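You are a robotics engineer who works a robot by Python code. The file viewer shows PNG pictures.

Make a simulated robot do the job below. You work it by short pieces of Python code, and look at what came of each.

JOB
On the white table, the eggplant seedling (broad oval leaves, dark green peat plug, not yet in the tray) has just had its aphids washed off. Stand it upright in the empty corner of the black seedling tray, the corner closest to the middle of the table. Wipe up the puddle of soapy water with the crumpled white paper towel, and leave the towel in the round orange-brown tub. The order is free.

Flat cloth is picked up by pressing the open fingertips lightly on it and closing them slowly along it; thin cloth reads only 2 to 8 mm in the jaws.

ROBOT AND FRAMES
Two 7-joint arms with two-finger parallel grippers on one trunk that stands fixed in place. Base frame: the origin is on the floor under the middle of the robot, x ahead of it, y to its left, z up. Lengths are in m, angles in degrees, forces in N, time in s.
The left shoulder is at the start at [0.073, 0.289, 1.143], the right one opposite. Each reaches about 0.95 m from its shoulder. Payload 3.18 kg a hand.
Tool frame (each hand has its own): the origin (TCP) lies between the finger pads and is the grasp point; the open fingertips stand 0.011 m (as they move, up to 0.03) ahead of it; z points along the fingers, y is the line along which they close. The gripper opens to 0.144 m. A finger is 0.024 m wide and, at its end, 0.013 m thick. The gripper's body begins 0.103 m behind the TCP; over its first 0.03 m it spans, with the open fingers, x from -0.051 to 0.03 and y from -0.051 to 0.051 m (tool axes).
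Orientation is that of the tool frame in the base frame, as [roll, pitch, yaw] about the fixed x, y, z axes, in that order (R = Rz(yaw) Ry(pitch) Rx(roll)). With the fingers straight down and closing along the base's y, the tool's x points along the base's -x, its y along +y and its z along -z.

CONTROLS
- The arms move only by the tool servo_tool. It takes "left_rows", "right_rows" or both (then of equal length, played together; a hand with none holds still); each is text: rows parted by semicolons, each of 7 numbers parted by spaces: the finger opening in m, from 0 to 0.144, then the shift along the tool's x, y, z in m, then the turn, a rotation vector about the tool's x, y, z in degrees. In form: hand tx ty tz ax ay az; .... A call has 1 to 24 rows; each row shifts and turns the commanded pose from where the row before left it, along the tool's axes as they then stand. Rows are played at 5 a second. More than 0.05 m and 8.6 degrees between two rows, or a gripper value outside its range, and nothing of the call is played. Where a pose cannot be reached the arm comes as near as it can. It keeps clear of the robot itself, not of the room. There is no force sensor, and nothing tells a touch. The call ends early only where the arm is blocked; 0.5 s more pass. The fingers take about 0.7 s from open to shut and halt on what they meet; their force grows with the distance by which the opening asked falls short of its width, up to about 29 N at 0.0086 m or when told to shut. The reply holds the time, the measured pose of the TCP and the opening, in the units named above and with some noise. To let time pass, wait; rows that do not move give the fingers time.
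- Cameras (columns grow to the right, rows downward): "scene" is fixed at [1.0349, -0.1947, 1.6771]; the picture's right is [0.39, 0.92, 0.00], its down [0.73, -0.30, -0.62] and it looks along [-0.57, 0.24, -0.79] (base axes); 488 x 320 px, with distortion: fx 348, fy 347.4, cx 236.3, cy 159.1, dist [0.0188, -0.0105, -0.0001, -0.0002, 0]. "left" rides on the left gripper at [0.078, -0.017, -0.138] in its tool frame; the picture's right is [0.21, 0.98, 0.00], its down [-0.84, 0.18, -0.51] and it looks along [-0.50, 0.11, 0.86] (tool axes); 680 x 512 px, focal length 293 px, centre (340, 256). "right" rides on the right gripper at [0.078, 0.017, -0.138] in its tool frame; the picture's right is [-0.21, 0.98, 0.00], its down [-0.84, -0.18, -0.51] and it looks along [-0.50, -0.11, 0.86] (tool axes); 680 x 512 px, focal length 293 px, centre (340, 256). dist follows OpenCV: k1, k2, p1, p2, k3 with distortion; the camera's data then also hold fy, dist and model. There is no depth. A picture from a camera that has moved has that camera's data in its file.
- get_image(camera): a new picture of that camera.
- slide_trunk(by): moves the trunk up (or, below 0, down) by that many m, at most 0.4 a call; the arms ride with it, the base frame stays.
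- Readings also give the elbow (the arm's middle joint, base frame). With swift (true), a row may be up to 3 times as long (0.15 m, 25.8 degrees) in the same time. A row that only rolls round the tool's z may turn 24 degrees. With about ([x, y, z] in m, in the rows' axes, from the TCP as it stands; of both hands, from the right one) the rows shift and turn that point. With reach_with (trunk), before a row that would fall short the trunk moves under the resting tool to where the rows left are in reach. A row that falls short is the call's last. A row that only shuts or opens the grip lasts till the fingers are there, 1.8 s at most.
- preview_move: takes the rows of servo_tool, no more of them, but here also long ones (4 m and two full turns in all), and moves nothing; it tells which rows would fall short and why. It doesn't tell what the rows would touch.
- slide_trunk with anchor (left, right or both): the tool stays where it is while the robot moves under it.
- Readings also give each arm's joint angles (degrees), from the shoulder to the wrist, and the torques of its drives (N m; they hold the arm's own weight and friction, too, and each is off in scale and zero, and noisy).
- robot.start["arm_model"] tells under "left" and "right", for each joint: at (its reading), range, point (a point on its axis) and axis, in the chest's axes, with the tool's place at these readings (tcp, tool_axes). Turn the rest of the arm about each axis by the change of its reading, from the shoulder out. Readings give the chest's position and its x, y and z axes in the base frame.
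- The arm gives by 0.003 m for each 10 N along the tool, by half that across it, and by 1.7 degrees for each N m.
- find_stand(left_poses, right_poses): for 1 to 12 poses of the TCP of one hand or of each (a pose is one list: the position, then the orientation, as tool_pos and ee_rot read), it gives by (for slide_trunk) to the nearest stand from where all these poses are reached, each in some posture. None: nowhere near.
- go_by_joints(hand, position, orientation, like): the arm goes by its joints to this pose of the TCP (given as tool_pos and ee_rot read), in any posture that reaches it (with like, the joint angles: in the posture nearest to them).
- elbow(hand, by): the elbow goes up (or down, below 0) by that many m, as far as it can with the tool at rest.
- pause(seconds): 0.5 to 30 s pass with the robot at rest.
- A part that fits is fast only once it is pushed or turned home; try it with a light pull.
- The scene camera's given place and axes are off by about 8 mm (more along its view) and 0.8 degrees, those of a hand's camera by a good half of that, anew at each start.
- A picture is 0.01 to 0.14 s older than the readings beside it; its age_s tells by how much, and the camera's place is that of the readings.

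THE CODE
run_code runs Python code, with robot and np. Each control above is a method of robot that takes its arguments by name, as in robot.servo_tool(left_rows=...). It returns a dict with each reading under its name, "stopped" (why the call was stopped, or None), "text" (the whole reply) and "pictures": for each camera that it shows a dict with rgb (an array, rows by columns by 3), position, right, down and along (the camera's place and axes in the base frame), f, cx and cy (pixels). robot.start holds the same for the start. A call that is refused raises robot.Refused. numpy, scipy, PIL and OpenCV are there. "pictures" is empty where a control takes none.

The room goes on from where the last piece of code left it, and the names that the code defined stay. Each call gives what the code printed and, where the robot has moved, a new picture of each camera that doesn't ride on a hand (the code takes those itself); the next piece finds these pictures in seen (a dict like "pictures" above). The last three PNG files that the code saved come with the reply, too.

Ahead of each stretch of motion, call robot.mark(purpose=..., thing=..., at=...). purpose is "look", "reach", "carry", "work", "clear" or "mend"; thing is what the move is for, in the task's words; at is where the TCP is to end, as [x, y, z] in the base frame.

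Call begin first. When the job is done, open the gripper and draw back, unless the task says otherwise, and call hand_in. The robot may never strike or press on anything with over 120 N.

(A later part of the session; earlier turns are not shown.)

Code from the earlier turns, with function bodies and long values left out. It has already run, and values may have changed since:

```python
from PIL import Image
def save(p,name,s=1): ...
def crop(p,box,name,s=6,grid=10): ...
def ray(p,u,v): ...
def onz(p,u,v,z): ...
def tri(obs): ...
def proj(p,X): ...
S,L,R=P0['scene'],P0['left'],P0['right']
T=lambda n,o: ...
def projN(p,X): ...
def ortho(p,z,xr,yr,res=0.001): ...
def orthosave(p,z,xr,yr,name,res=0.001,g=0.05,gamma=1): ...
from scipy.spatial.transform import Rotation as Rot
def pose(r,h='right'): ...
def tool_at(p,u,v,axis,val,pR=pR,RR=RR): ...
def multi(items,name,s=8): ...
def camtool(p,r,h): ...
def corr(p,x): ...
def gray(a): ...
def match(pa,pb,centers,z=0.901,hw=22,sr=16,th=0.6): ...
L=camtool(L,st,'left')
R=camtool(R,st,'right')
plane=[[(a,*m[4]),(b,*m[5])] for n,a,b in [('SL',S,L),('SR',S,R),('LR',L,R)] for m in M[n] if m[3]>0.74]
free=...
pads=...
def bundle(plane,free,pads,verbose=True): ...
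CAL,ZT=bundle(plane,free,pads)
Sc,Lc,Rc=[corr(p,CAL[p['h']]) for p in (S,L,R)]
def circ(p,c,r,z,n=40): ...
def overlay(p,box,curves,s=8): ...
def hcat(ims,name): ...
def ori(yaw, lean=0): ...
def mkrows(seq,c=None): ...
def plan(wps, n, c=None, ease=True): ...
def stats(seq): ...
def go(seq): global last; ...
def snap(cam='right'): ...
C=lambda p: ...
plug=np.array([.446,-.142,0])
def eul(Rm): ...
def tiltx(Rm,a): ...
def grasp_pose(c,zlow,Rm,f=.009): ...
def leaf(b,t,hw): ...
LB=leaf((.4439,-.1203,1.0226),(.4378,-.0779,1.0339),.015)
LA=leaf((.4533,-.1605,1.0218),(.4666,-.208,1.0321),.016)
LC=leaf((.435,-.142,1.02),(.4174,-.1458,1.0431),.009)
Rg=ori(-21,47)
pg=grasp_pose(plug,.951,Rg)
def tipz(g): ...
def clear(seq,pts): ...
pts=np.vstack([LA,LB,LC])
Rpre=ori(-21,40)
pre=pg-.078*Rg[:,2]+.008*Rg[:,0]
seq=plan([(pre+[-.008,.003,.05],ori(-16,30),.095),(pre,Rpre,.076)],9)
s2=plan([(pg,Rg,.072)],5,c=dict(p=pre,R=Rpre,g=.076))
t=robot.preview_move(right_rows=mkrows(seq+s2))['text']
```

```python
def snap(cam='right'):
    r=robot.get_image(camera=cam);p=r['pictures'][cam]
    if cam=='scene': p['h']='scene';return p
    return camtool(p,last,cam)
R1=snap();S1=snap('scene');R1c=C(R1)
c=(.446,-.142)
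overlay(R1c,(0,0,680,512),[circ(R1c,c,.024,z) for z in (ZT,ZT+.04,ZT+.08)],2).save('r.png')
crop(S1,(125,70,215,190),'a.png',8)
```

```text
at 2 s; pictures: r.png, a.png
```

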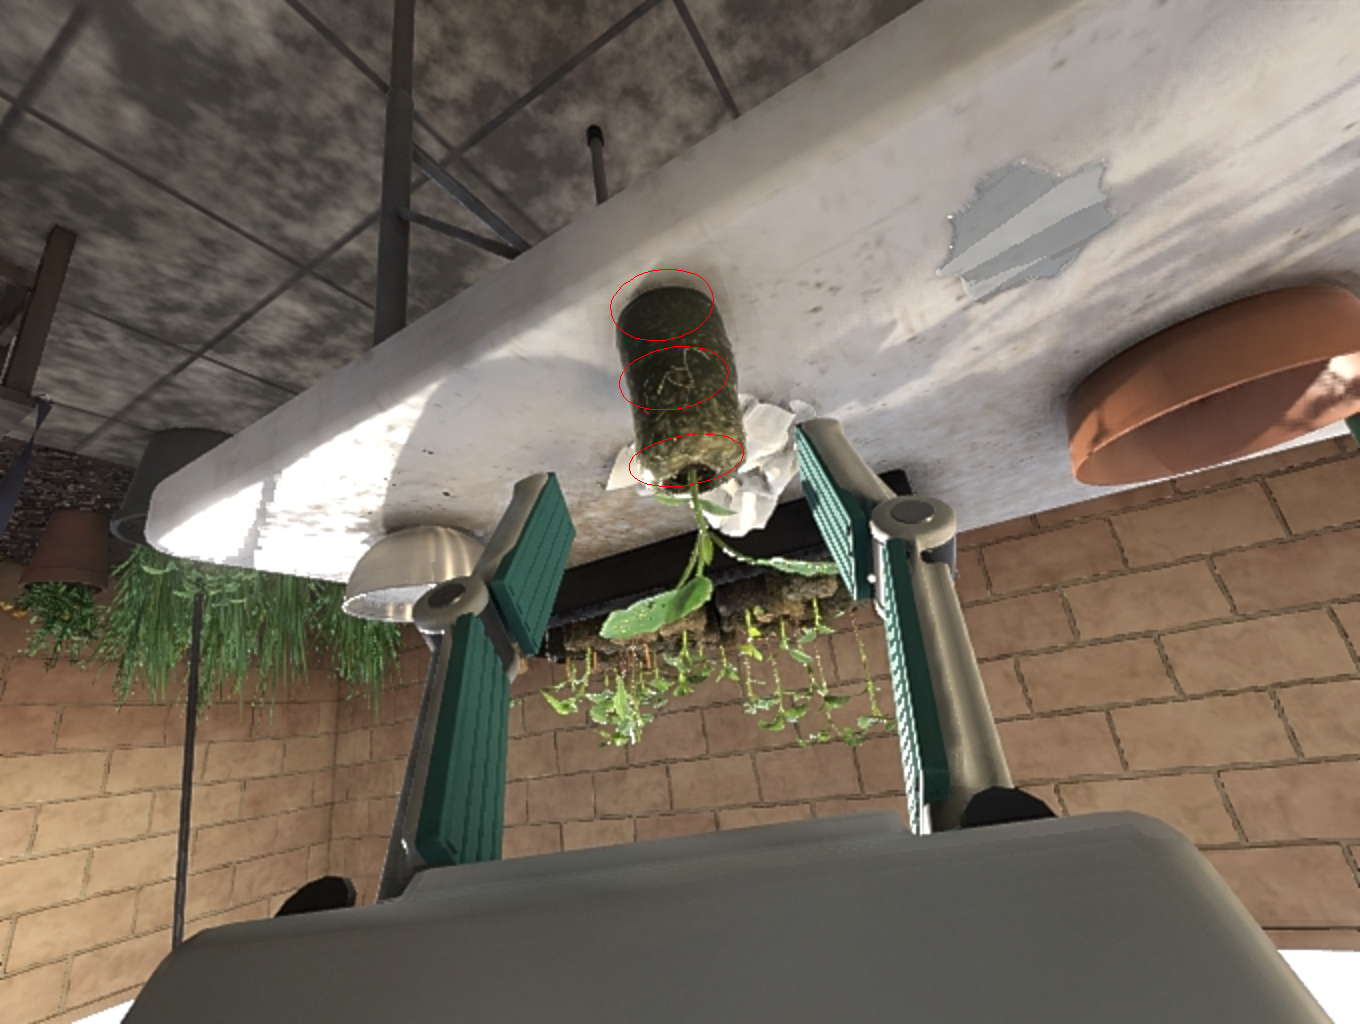

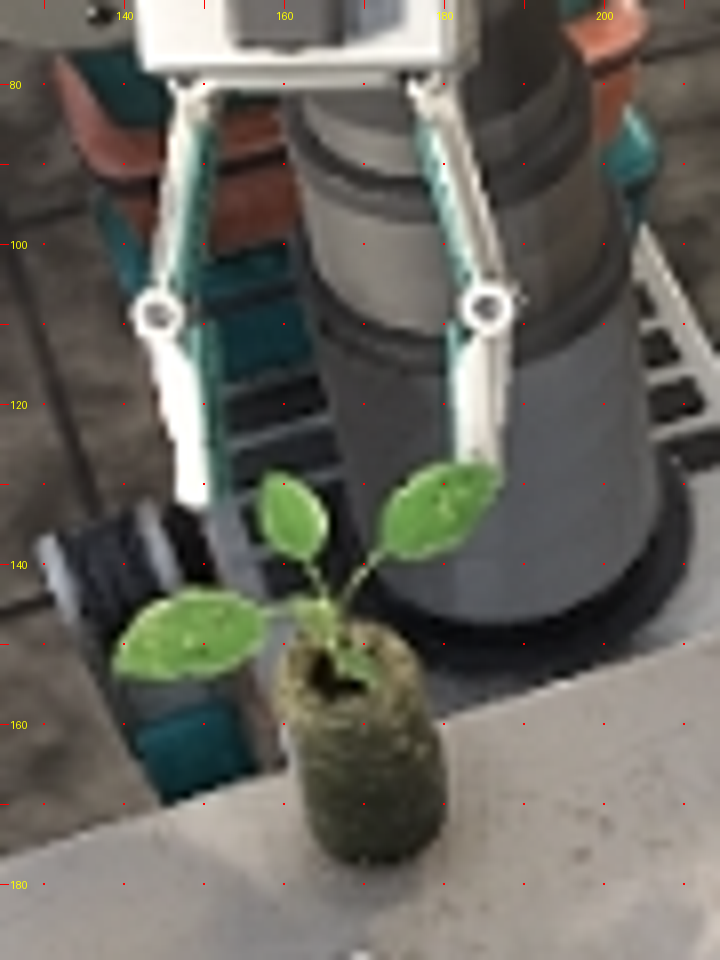

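```python
cs=[(.49,0.0),(.47,0.0),(.51,.02),(.5,-.02),(.48,-.075),(.5,-.07),(.46,.07),(.46,-.05),(.48,.12),(.46,-.27),(.5,-.35),(.53,-.05),(.45,.1),(.55,.05)]
newp=[]
for a in (R,L,S):
    for m in match(C(a),R1c,cs,z=ZT,th=.6):
        print(a['h'],m[0],m[1],(m[2]*1000).round(1),round(float(m[3]),2))
        if m[3]>.72:newp.append([(a,*m[4]),(R1,*m[5])])
crop(R1,(290,130,430,330),'a.png',6)
hcat([Image.fromarray(ortho(p,ZT,(.42,.58),(-.1,.08),.0004)) for p in (Rc,R1c,Lc)],'b.png')
```

```text
right 0.49 0.0 [ 8.8 -1.1] 0.77
right 0.47 0.0 [ 8.1 -0.3] 0.83
right 0.5 -0.02 [ 8.7 -0.9] 0.74
right 0.46 -0.27 [ 5.8 -3. ] 0.74
right 0.5 -0.35 [ 6.2 -4.1] 0.87
left 0.49 0.0 [ 9.1 -0.6] 0.75
left 0.47 0.0 [ 8.7 -0.3] 0.63
left 0.51 0.02 [9.  1.9] 0.85
left 0.5 -0.02 [ 8.7 -0.3] 0.86
left 0.48 -0.075 [ 6.5 -0.9] 0.92
left 0.5 -0.07 [ 6.9 -0.9] 0.76
left 0.46 -0.05 [ 6.3 -0.7] 0.94
left 0.55 0.05 [7.4 0.5] 0.84
scene 0.49 0.0 [10.7 -0.9] 0.81
scene 0.47 0.0 [ 9.6 -0.2] 0.77
scene 0.51 0.02 [10.7  0.7] 0.76
scene 0.5 -0.02 [10.6 -0.7] 0.82
scene 0.48 -0.075 [ 6.3 -0.8] 0.86
scene 0.5 -0.07 [ 6.4 -0.8] 0.84
scene 0.46 -0.05 [ 6.3 -0.6] 0.87
scene 0.46 -0.27 [ 5.4 -3.1] 0.6
scene 0.5 -0.35 [ 7.6 -5.1] 0.78
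scene 0.53 -0.05 [ 6.9 -0.5] 0.89
scene 0.55 0.05 [ 7.  -0.4] 0.83
at 2 s; pictures: a.png, b.png
```

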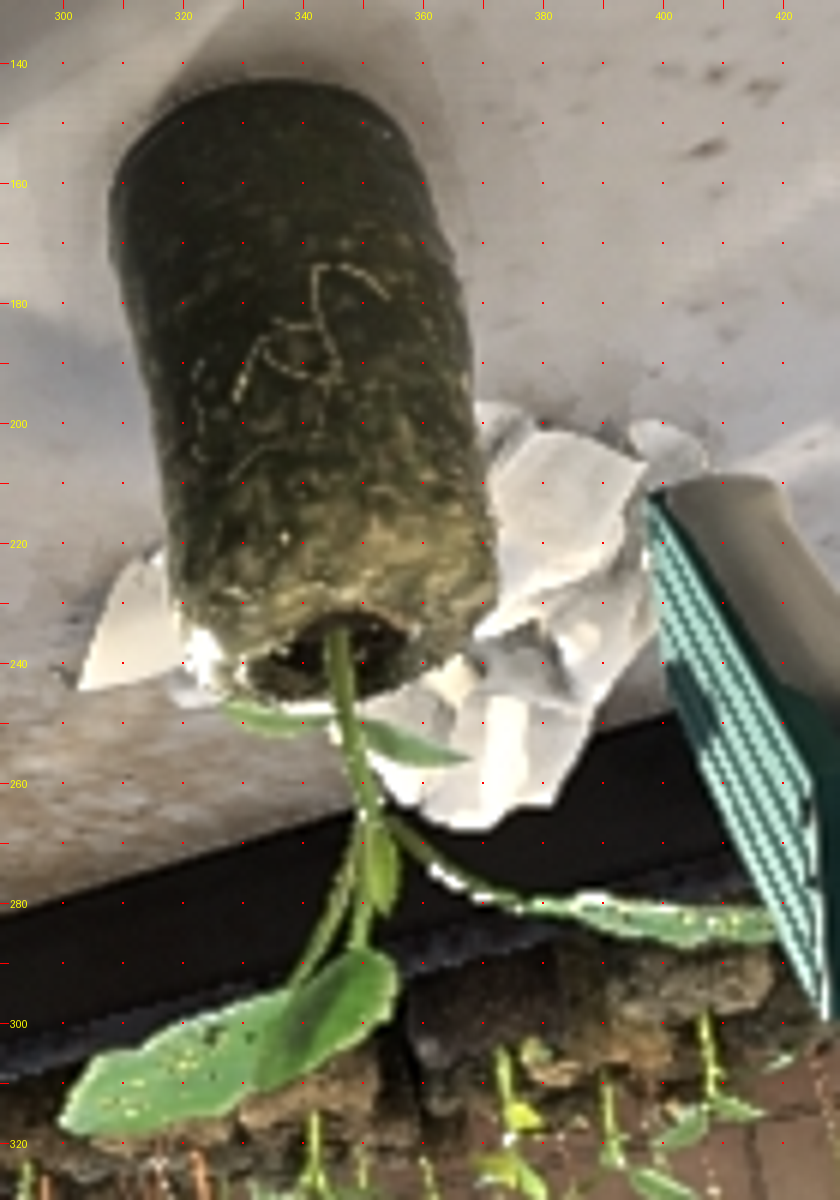

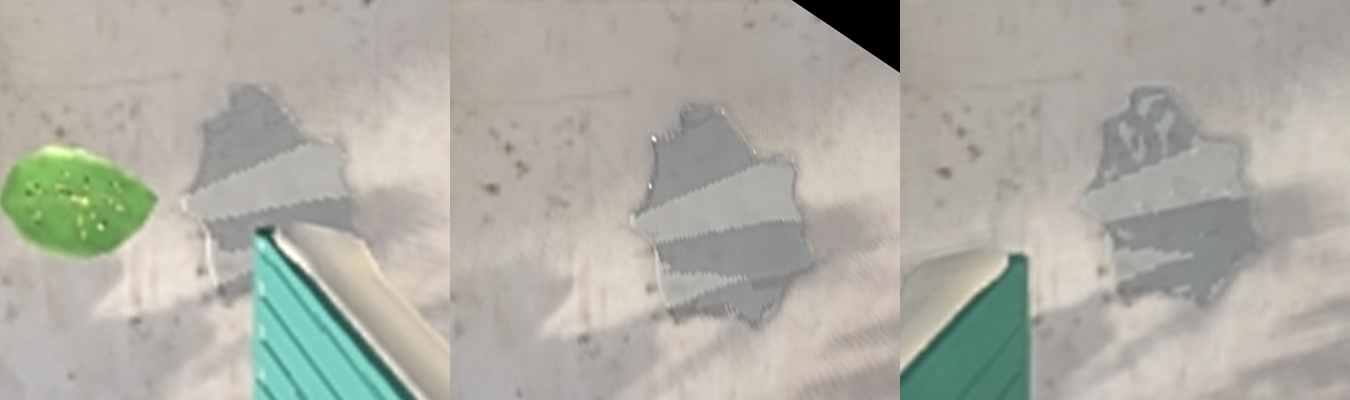

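```python
def ispud(ob):
    X=onz(C(ob[0][0]),ob[0][1],ob[0][2],ZT);return .44<X[0]<.54 and -.035<X[1]<.04
allp=plane+newp
plane2=[o for o in allp if not ispud(o)];free2=free+[o for o in allp if ispud(o)]
free2[0]=free[0]+[(R1,299.5,317)];free2[2]=free[2]+[(R1,302.5,244.5)]
CAL,ZT=bundle(plane2,free2,pads)
Sc,Lc,Rc,R1c=[C(p) for p in (S,L,R,R1)]
T('plug top hole',[(Sc,167,153),(Lc,108,147),(Rc,380.5,209.5),(R1c,344.5,239)])
T('leaf A tip',[(Sc,138.5,153),(Lc,16.5,164),(Rc,336.5,251),(R1c,299.5,317)])
T('leaf B tip',[(Sc,187,129),(Lc,134,163),(Rc,441.5,209)])
T('leaf B base',[(Sc,172,138.5),(Rc,403.5,217.5)])
T('tray corner rim',[(Sc,232,241.5),(Lc,186,311),(Rc,433,335)])
T('neighbor plug top',[(Sc,185,270),(Rc,379,367)])
print(tool_at(R1c,397.5,211.5,1,.038,*pose(last)),tool_at(R1c,276.5,236.5,1,-.038,*pose(last)))
c=(.447,-.1415)
hcat([overlay(p,b,[circ(p,c,r,z) for z,r in ((ZT+.003,.022),(ZT+.03,.025),(ZT+.055,.0235),(ZT+.075,.022))],s) for p,b,s in [(Sc,(150,135,190,185),10),(Lc,(85,110,170,175),6),(Rc,(350,170,405,230),8),(R1c,(300,135,380,255),5)]],'a.png')
```

```text
scene [ 5.2  1.  -3. ] [ 0.09 -0.3   0.15]
left [-0.9  2.6  3.9] [ 0.23 -0.26  0.3 ]
right [-2.7 -1.7 -4.8] [0.66 0.58 0.1 ]
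[ 0.9024  0.0114  0.0062 -0.0511  0.0113] [0.0006 0.0004 0.0013 0.0012 0.0003] rms 0.6531245961732233
pads res [-1.  -1.2 -0.9 -1.4  0.8 -0.2  0.1  1.3  1.8 -1.6  2.1 -1.6 -0.7  1.4
 -0.9  0.7 -0.8 -1.1 -1.3 -2.3  1.2  0.8  1.3  0.6  1.2 -1.   1.3 -1.2
 -0.9  0.3 -1.4  1.2]
plug top hole (array([ 0.4455, -0.1417,  0.9846]), [0.0012, 0.0014, 0.0003, 0.0012])
leaf A tip (array([ 0.4664, -0.2078,  1.037 ]), [0.0008, 0.0007, 0.001, 0.0015])
leaf B tip (array([ 0.4377, -0.0776,  1.0396]), [0.0004, 0.0004, 0.0006])
leaf B base (array([ 0.4438, -0.1198,  1.0283]), [0.0004, 0.0004])
tray corner rim (array([ 0.7264, -0.0756,  0.956 ]), [0.0008, 0.001, 0.0015])
neighbor plug top (array([ 0.758 , -0.1892,  0.9832]), [0.0014, 0.0014])
[0.0129 0.038  0.0164] [ 0.0077 -0.038   0.0267]
at 2 s; pictures: a.png
```

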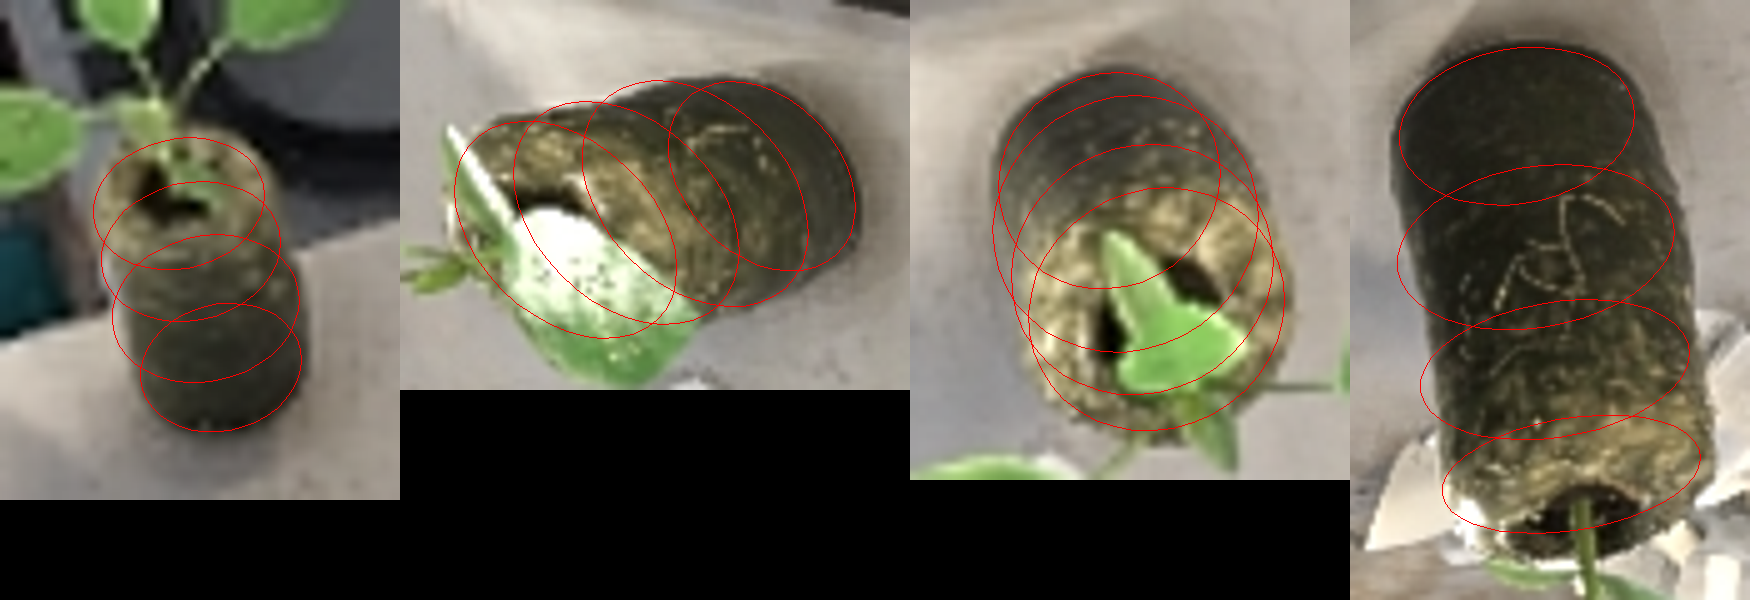

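```python
plug=np.array([.446,-.1402,0])
pg=grasp_pose(plug,.9555,Rg,f=.008)
s2=plan([(pg,Rg,.070)],5);print(pg,stats(s2),clear(s2,pts+[0,0,.006]))
robot.mark(purpose='reach',thing='eggplant seedling',at=[float(a) for a in pg])
go(s2+[(pg,Rg,.055),(pg,Rg,.042),(pg,Rg,.042)])
R2=snap();save(R2,'r.png',2);crop(snap('scene'),(125,90,215,190),'a.png',8)
```

```text
[ 0.43853136 -0.13733306  0.9840542 ] (np.float64(0.0203), np.float64(1.87)) [18, 13, 7, 5, 5]
stopped None t 4.9 pos [ 0.4383 -0.1378  0.9855] err mm [-0.2 -0.5  1.4] rot err [-0.09  0.14 -0.05] gap 0.0468
 joints [129.9, 12.2, -110.6, 141.3, -144.8, 118.5, -73.0] torq [9.94, 3.04, 6.97, -3.62, -0.48, 0.27, -0.09]
at 5 s; pictures: scene, r.png, a.png
```

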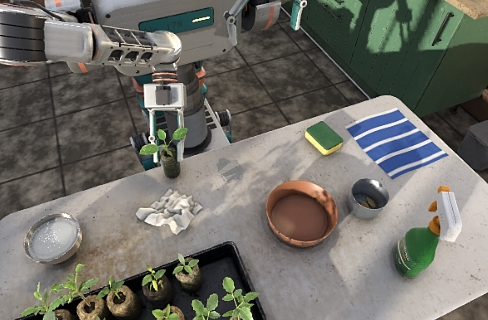

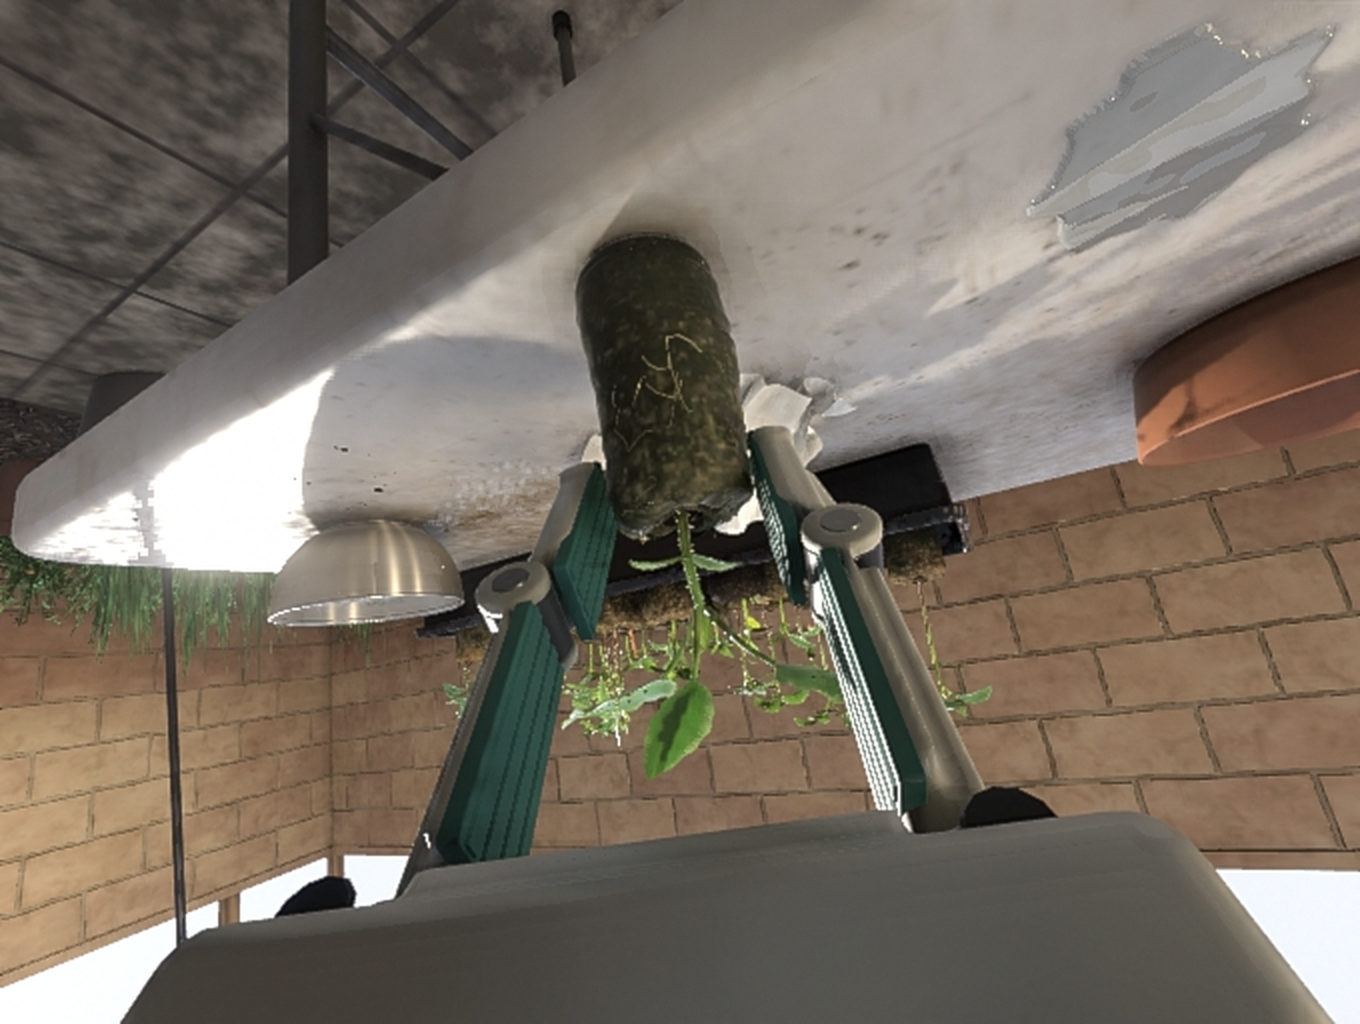

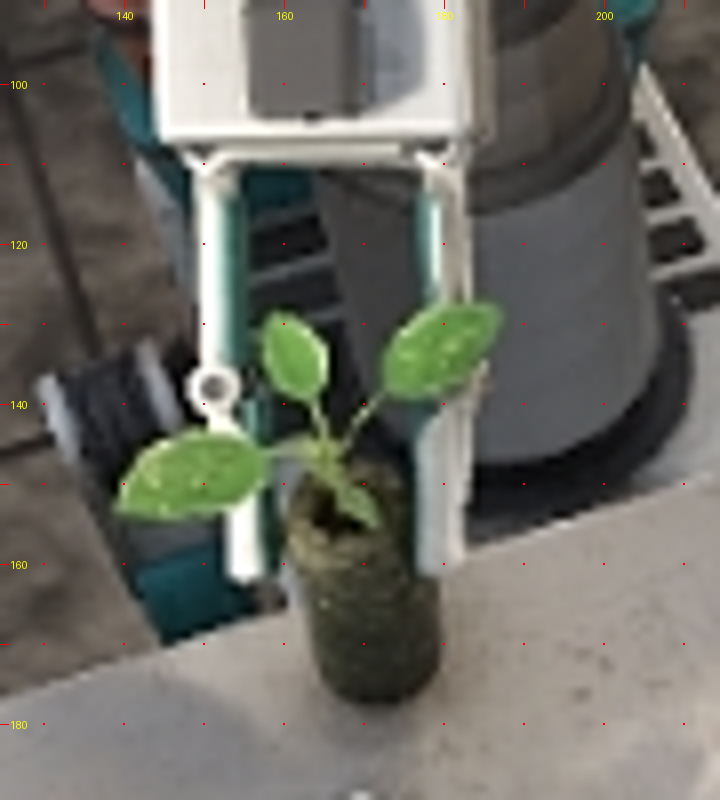

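```python
off=pg-np.array([plug[0],plug[1],0])
tgt=np.array([.773,-.117,0])
pp=tgt+off+[0,0,.004]
hover=pp+[0,0,.06]
seq=plan([(pg+[.012,0,.045],Rg,.042),(pg+[.09,.005,.083],Rg,.042),(pp+[-.06,0,.082],Rg,.042),(hover,Rg,.042)],15)
print(stats(seq));print(np.array([s[0] for s in seq]).round(3))
t=robot.preview_move(right_rows=mkrows(seq+[(pp,Rg,.042)]))['text'];print(t)
if 'every row is in reach' in t:
    robot.mark(purpose='carry',thing='eggplant seedling',at=[float(a) for a in pp])
    go(seq)
    R3=snap();save(R3,'r.png',2);S3=snap('scene');crop(S3,(140,190,280,320),'a.png',8)
```

```text
(np.float64(0.0301), np.float64(0.0))
[[ 0.44  -0.137  1.001]
 [ 0.449 -0.137  1.026]
 [ 0.465 -0.137  1.043]
 [ 0.491 -0.135  1.058]
 [ 0.519 -0.133  1.066]
 [ 0.546 -0.131  1.068]
 [ 0.572 -0.128  1.068]
 [ 0.6   -0.124  1.069]
 [ 0.628 -0.12   1.07 ]
 [ 0.655 -0.117  1.07 ]
 [ 0.683 -0.115  1.07 ]
 [ 0.709 -0.114  1.07 ]
 [ 0.735 -0.114  1.063]
 [ 0.755 -0.114  1.053]
 [ 0.766 -0.114  1.048]]
every row is in reach
stopped None t 8.3 pos [ 0.7645 -0.1142  1.0481] err mm [-1.  -0.1  0. ] rot err [-0.16 -0.04 -0.15] gap 0.0468
 joints [120.0, 10.3, -112.7, 79.3, -138.8, 91.3, -113.2] torq [16.58, 2.75, 10.0, -5.8, -1.1, -0.17, -0.1]
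at 8 s; pictures: scene, r.png, a.png
```

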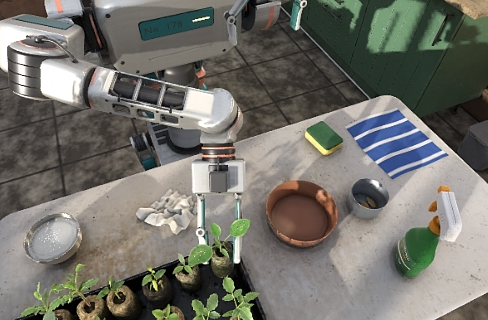

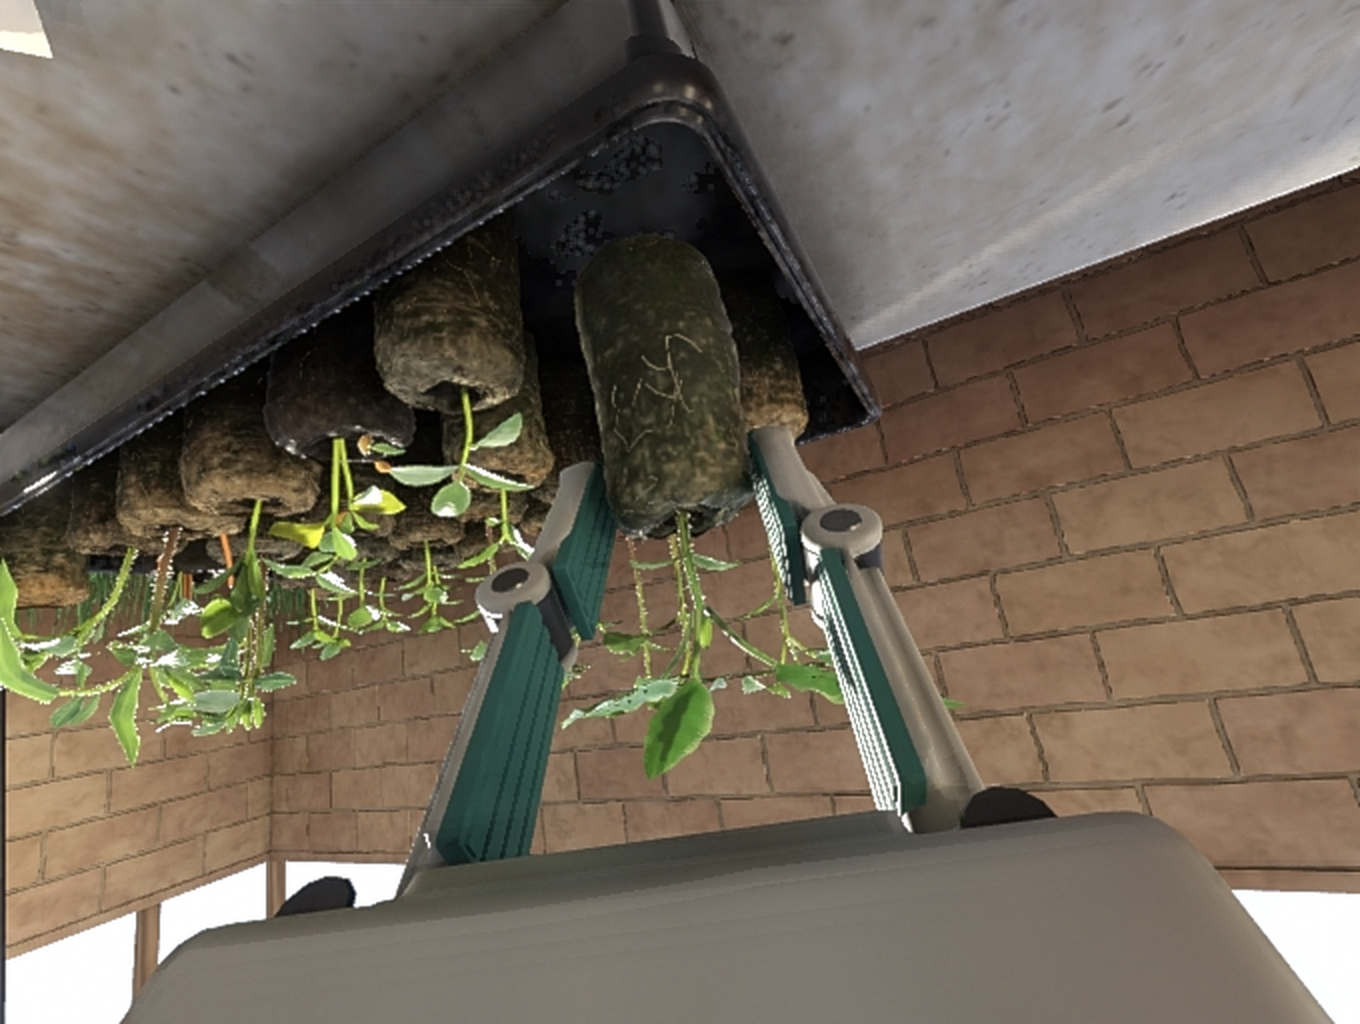

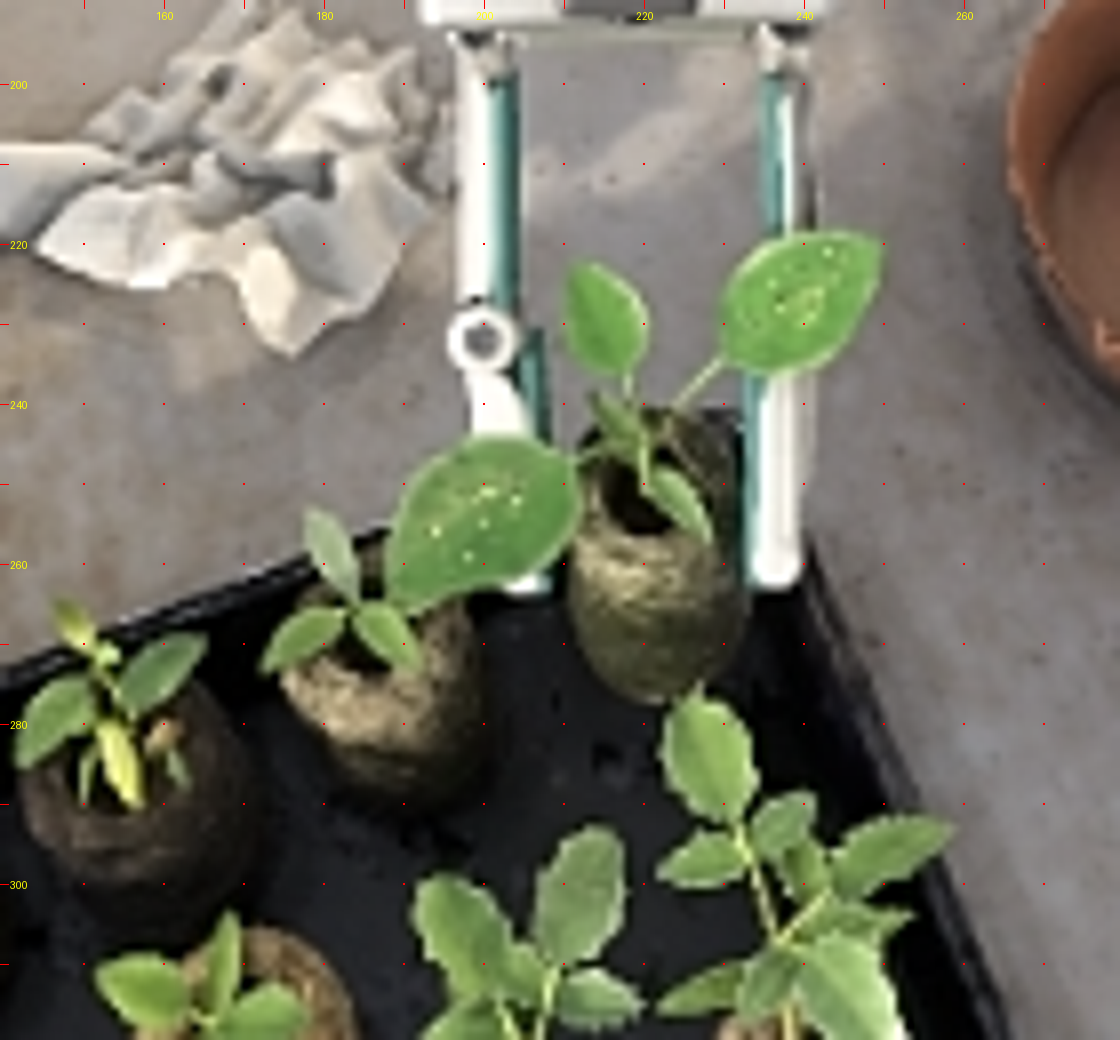

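```python
R3c=C(R3)
T('neighbor top',[(Sc,185,270),(Rc,379,367),(R3c,226,199)])
T('nb leaf +y',[(Sc,198.5,260),(Rc,395.5,373),(R3c,260,206.5)])
T('rim corner inner',[(Sc,231.5,243),(R3c,338,58)])
T('leaf A tip',[(C(S3),188,265),(R3c,281,363)])
T('leaf C tip',[(C(S3),211.5,222),(R3c,325.5,389)])
T('hole',[(C(S3),219.5,251),(R3c,340,261)])
print('bottom edge',onz(R3c,322,117.5,ZT+.0626), 'shift',pose(last)[0]-np.array([.4383,-.1378,.9855]))
orthosave(R3c,.956,(.70,.86),(-.24,-.05),'a.png',res=.0003,g=.02,gamma=.6)
orthosave(Sc,.956,(.70,.86),(-.24,-.05),'b.png',res=.0003,g=.02,gamma=.6)
hcat([Image.open('a.png').copy(),Image.open('b.png').copy()],'a.png')
b=hover-off; c=(b[0]-.001,b[1])
overlay(R3c,(170,20,450,400),[circ(R3c,c,r,b[2]+z) for z,r in ((ZT+.003,.022),(ZT+.03,.025),(ZT+.055,.0235),(ZT+.075,.022))]+[circ(R3c,(.758,-.189),.025,z) for z in (.94,.975)],3).save('b.png')
```

```text
neighbor top (array([ 0.7577, -0.1897,  0.985 ]), [0.0013, 0.0023, 0.0016])
nb leaf +y (array([ 0.7566, -0.1597,  1.0027]), [0.0003, 0.0001, 0.0003])
rim corner inner (array([ 0.7309, -0.0797,  0.9625]), [0.0015, 0.0015])
leaf A tip (array([ 0.7967, -0.1859,  1.1009]), [0.0035, 0.0035])
leaf C tip (array([ 0.7423, -0.1198,  1.1092]), [0.0003, 0.0003])
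hole (array([ 0.7738, -0.1189,  1.0466]), [0.0, 0.0])
bottom edge [ 0.75639972 -0.10690486  0.96495328] shift [0.3262 0.0236 0.0626]
at 8 s; pictures: a.png, b.png
```

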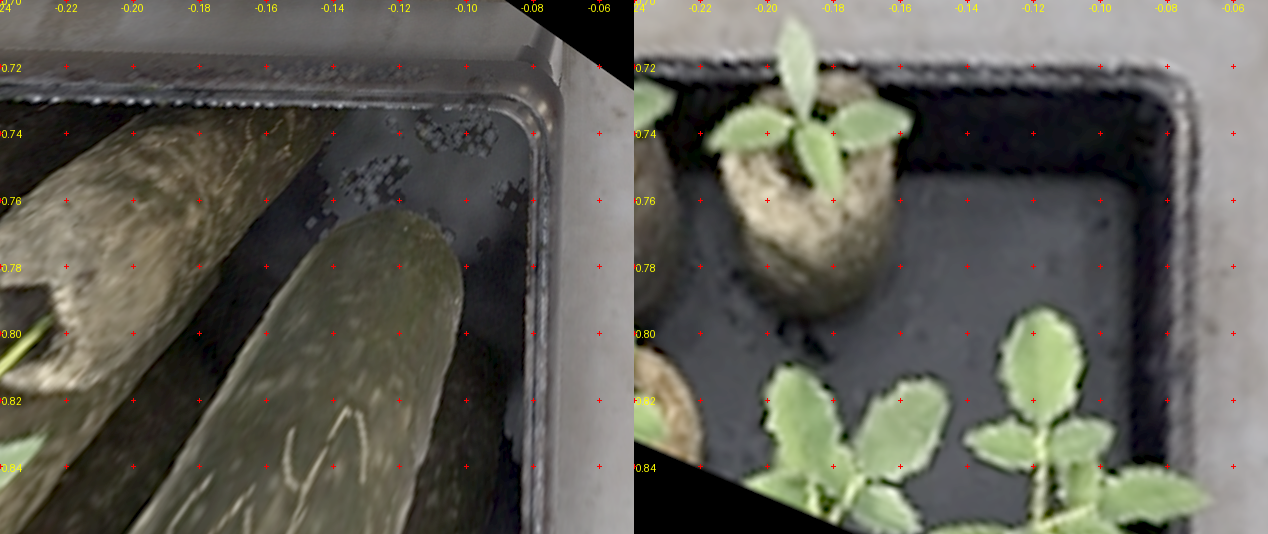

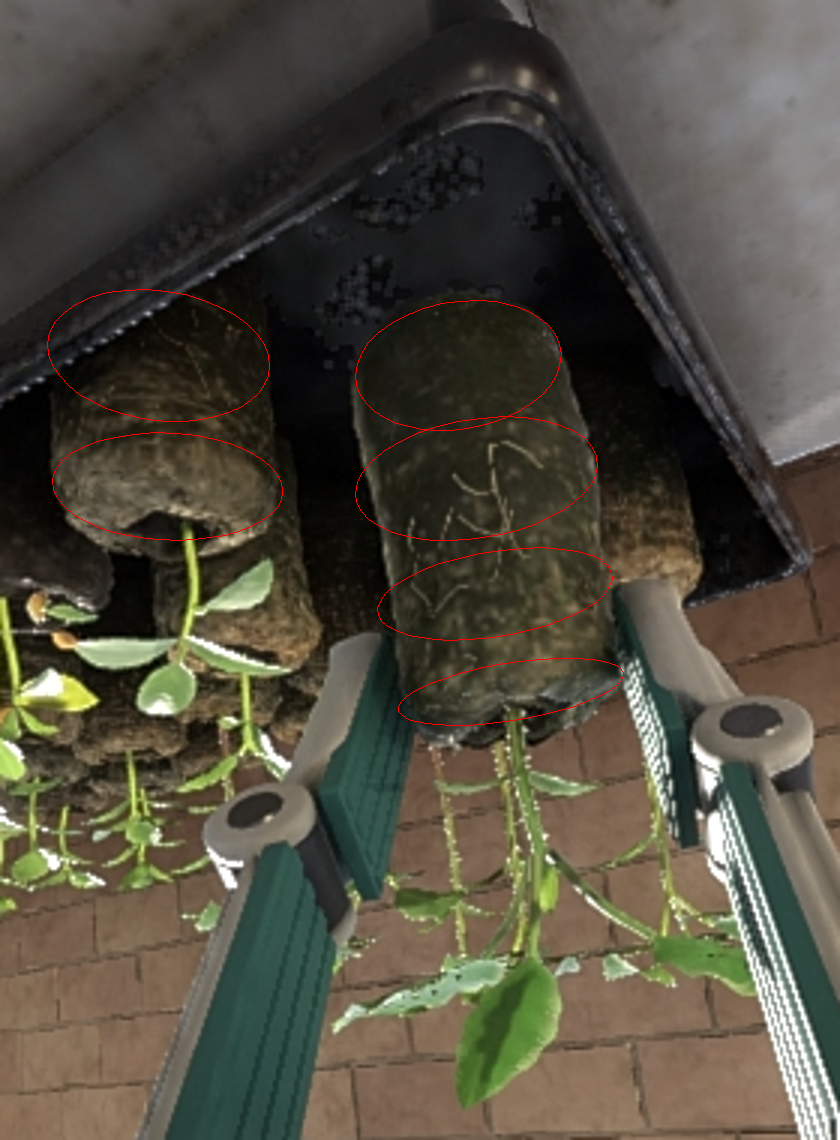

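```python
pp=np.array([.7735,-.118,0])+off+[0,0,.0042]
seq=[(pp+[0,0,z],Rg,.042) for z in (.046,.028,.014,.005,.0015,0)]
robot.mark(purpose='carry',thing='eggplant seedling',at=[float(a) for a in pp])
go(seq)
R4=snap();save(R4,'r.png',2);S4=snap('scene');crop(S4,(140,190,280,320),'a.png',8)
```

```text
stopped None t 9.8 pos [ 0.7667 -0.114   0.9882] err mm [ 0.7  1.1 -0.1] rot err [-0.16 -0.04 -0.15] gap 0.0468
 joints [114.2, 10.3, -113.6, 80.5, -144.0, 89.7, -108.3] torq [16.49, 1.98, 10.52, -5.35, -0.9, -0.12, -0.14]
at 10 s; pictures: scene, r.png, a.png
```

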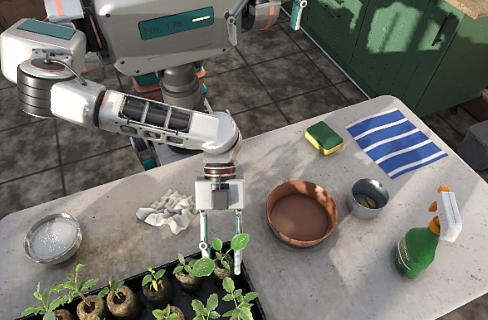

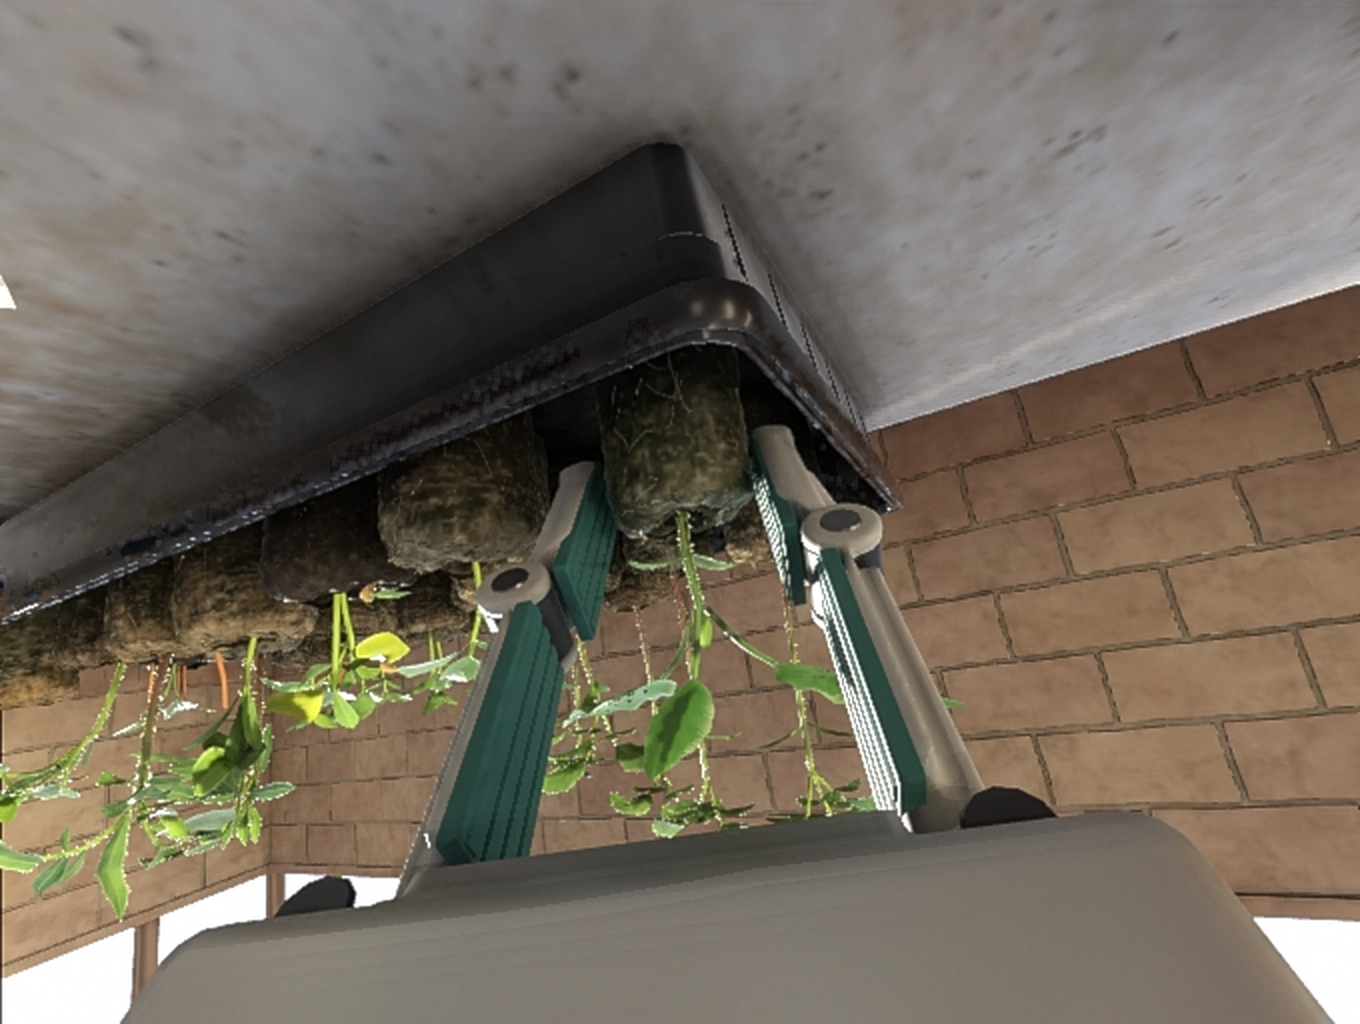

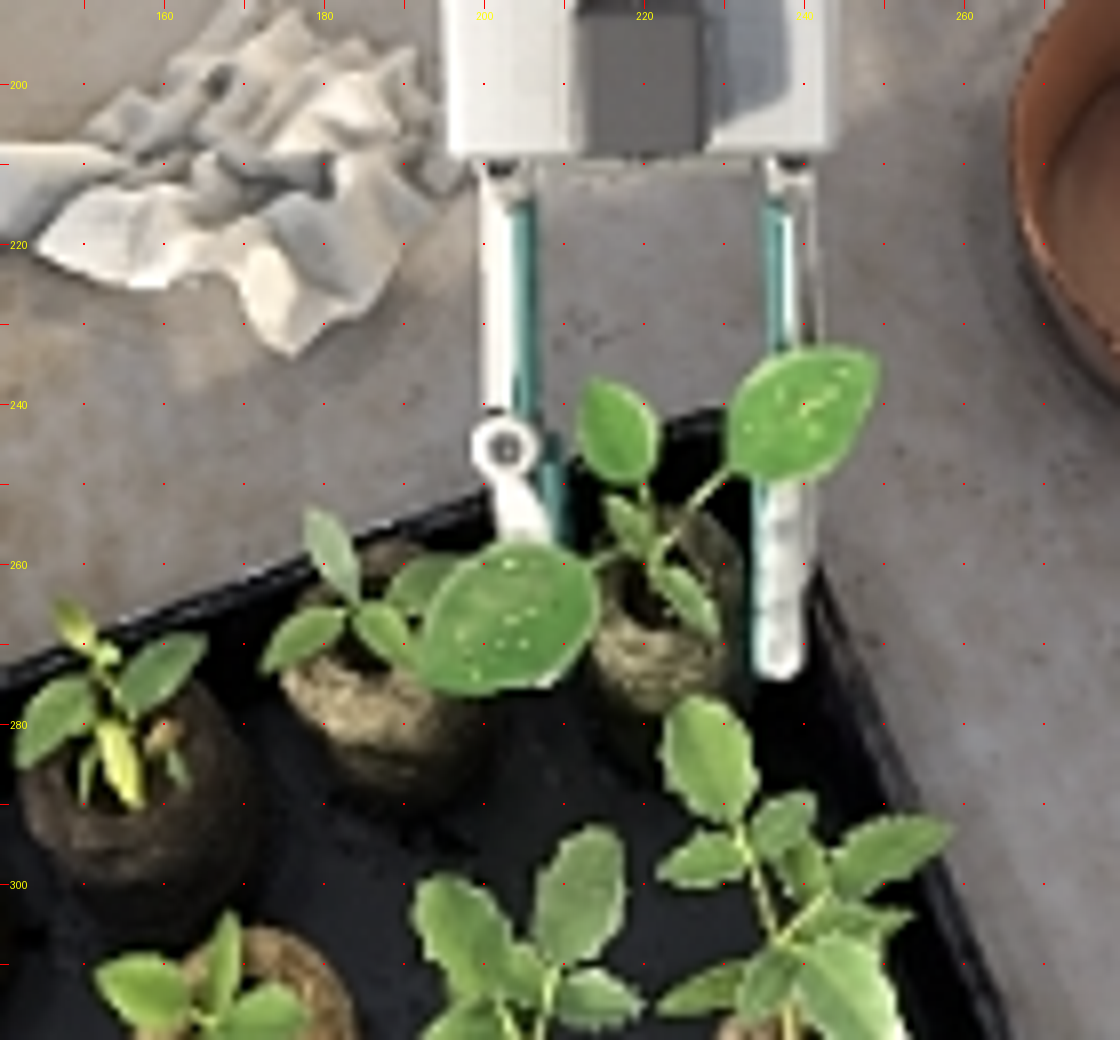

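```python
rel=[(pp,Rg,.057),(pp,Rg,.057)]+[(pp-d*Rg[:,2]+e*Rg[:,0],Rg,g) for d,e,g in ((.008,0,.057),(.026,.001,.058),(.052,.002,.062),(.08,.003,.066))]
Rt=ori(30,0);above=np.array([.575,-.18,1.015])
c0=dict(p=rel[-1][0],R=Rg,g=.066)
s2=plan([(np.array([.65,-.11,1.058]),ori(-8,35),.07),(above,Rt,.08)],10,c=c0)
print(stats(rel+s2),clear(rel+s2,pts+(pp-pg)+[0,0,.006]))
t=robot.preview_move(right_rows=mkrows(rel+s2+[(above-[0,0,.085],Rt,.08),(np.array([.49,0,.93]),Rt,.01)]))['text'];print(t)
if 'every row is in reach' in t and stats(rel+s2)[1]<8.6:
    robot.mark(purpose='clear',thing='eggplant seedling',at=[float(a) for a in rel[-1][0]])
    go(rel)
    R5=snap();save(R5,'a.png',1.5)
    robot.mark(purpose='reach',thing='crumpled white paper towel',at=[.575,-.18,.93])
    go(s2)
    R6=snap();save(R6,'r.png',2);S6=snap('scene');crop(S6,(120,150,280,320),'b.png',6)
```

```text
(np.float64(0.0303), np.float64(7.87)) [5, 5, 4, 5, 9, 10, 22, 53, 78, 100, 117, 133, 147, 157, 146, 140]
right hand would fall short: row 15, 16, 17 (row 15: joint 7 at its end (1 is at the shoulder); short by 0.011 m and 5.0 degrees; another posture of the arm reaches the last pose; with reach_with the robot looks for a place from which the rows are in reach)
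at 10 s; pictures: scene
```

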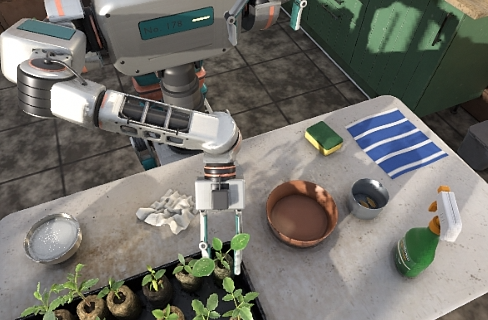

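```python
Rt=ori(-55,0)
s2=plan([(np.array([.65,-.11,1.058]),ori(-29,35),.07),(above,Rt,.08)],9,c=c0)
def tilt_to(Rm,az,a): # fingers tip toward azimuth az by a degrees
    ax=np.array([np.sin(np.radians(az)),-np.cos(np.radians(az)),0]);return Rot.from_rotvec(ax*a,degrees=True).as_matrix()@Rm
print(stats(rel+s2))
for Rtub in (tilt_to(Rt,33,15),tilt_to(Rt,33,25),tilt_to(ori(-20,0),33,25)):
    print(Rtub[:,2].round(2),robot.preview_move(right_rows=mkrows(rel+s2+[(above-[0,0,.085],Rt,.08),(np.array([.45,0,.93]),Rt,.01),(np.array([.55,.04,.93]),Rt,.01),(np.array([.70,.11,1.06]),Rtub,.01),(np.array([.70,.11,.97]),Rtub,.01)]))['text'])
```

```text
(np.float64(0.0338), np.float64(7.45))
[ 0.22  0.14 -0.97] right hand would fall short: row 19 (row 19: the arm would meet the robot's body; short by 0.033 m and 2.0 degrees; another posture of the arm reaches the last pose; with reach_with the robot looks for a place from which the rows are in reach)
[ 0.35  0.23 -0.91] every row is in reach
[ 0.35  0.23 -0.91] every row is in reach
at 10 s; pictures: scene
```

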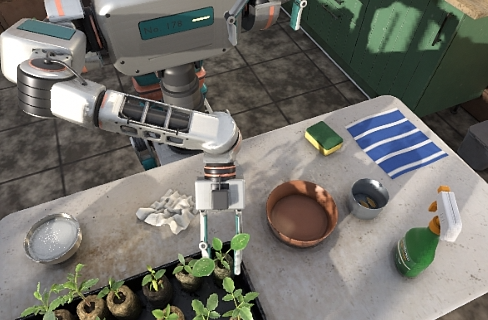

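```python
robot.mark(purpose='clear',thing='eggplant seedling',at=[float(a) for a in rel[-1][0]])
go(rel)
R5=snap();save(R5,'a.png',1.5)
robot.mark(purpose='reach',thing='crumpled white paper towel',at=[.575,-.18,.93])
go(s2)
R6=snap();save(R6,'r.png',2);S6=snap('scene');crop(S6,(120,150,280,320),'b.png',6)
```

```text
stopped None t 12.0 pos [ 0.7078 -0.0929  1.0383] err mm [-1.7  0.5 -2.3] rot err [-0.1  -0.07  0.03] gap 0.0659
 joints [122.2, 10.7, -112.5, 91.0, -141.4, 97.1, -106.0] torq [15.62, 2.62, 10.32, -5.94, -0.8, 0.04, -0.13]
stopped None t 14.7 pos [ 0.5739 -0.1788  1.0136] err mm [-1.1  1.2 -1.4] rot err [-0.2   0.11 -0.3 ] gap 0.0801
 joints [115.4, 31.7, -98.2, 92.7, -110.1, 111.6, -101.2] torq [14.84, -0.25, 11.39, -3.23, -0.09, 0.09, -0.17]
at 15 s; pictures: scene, a.png, r.png, b.png
```

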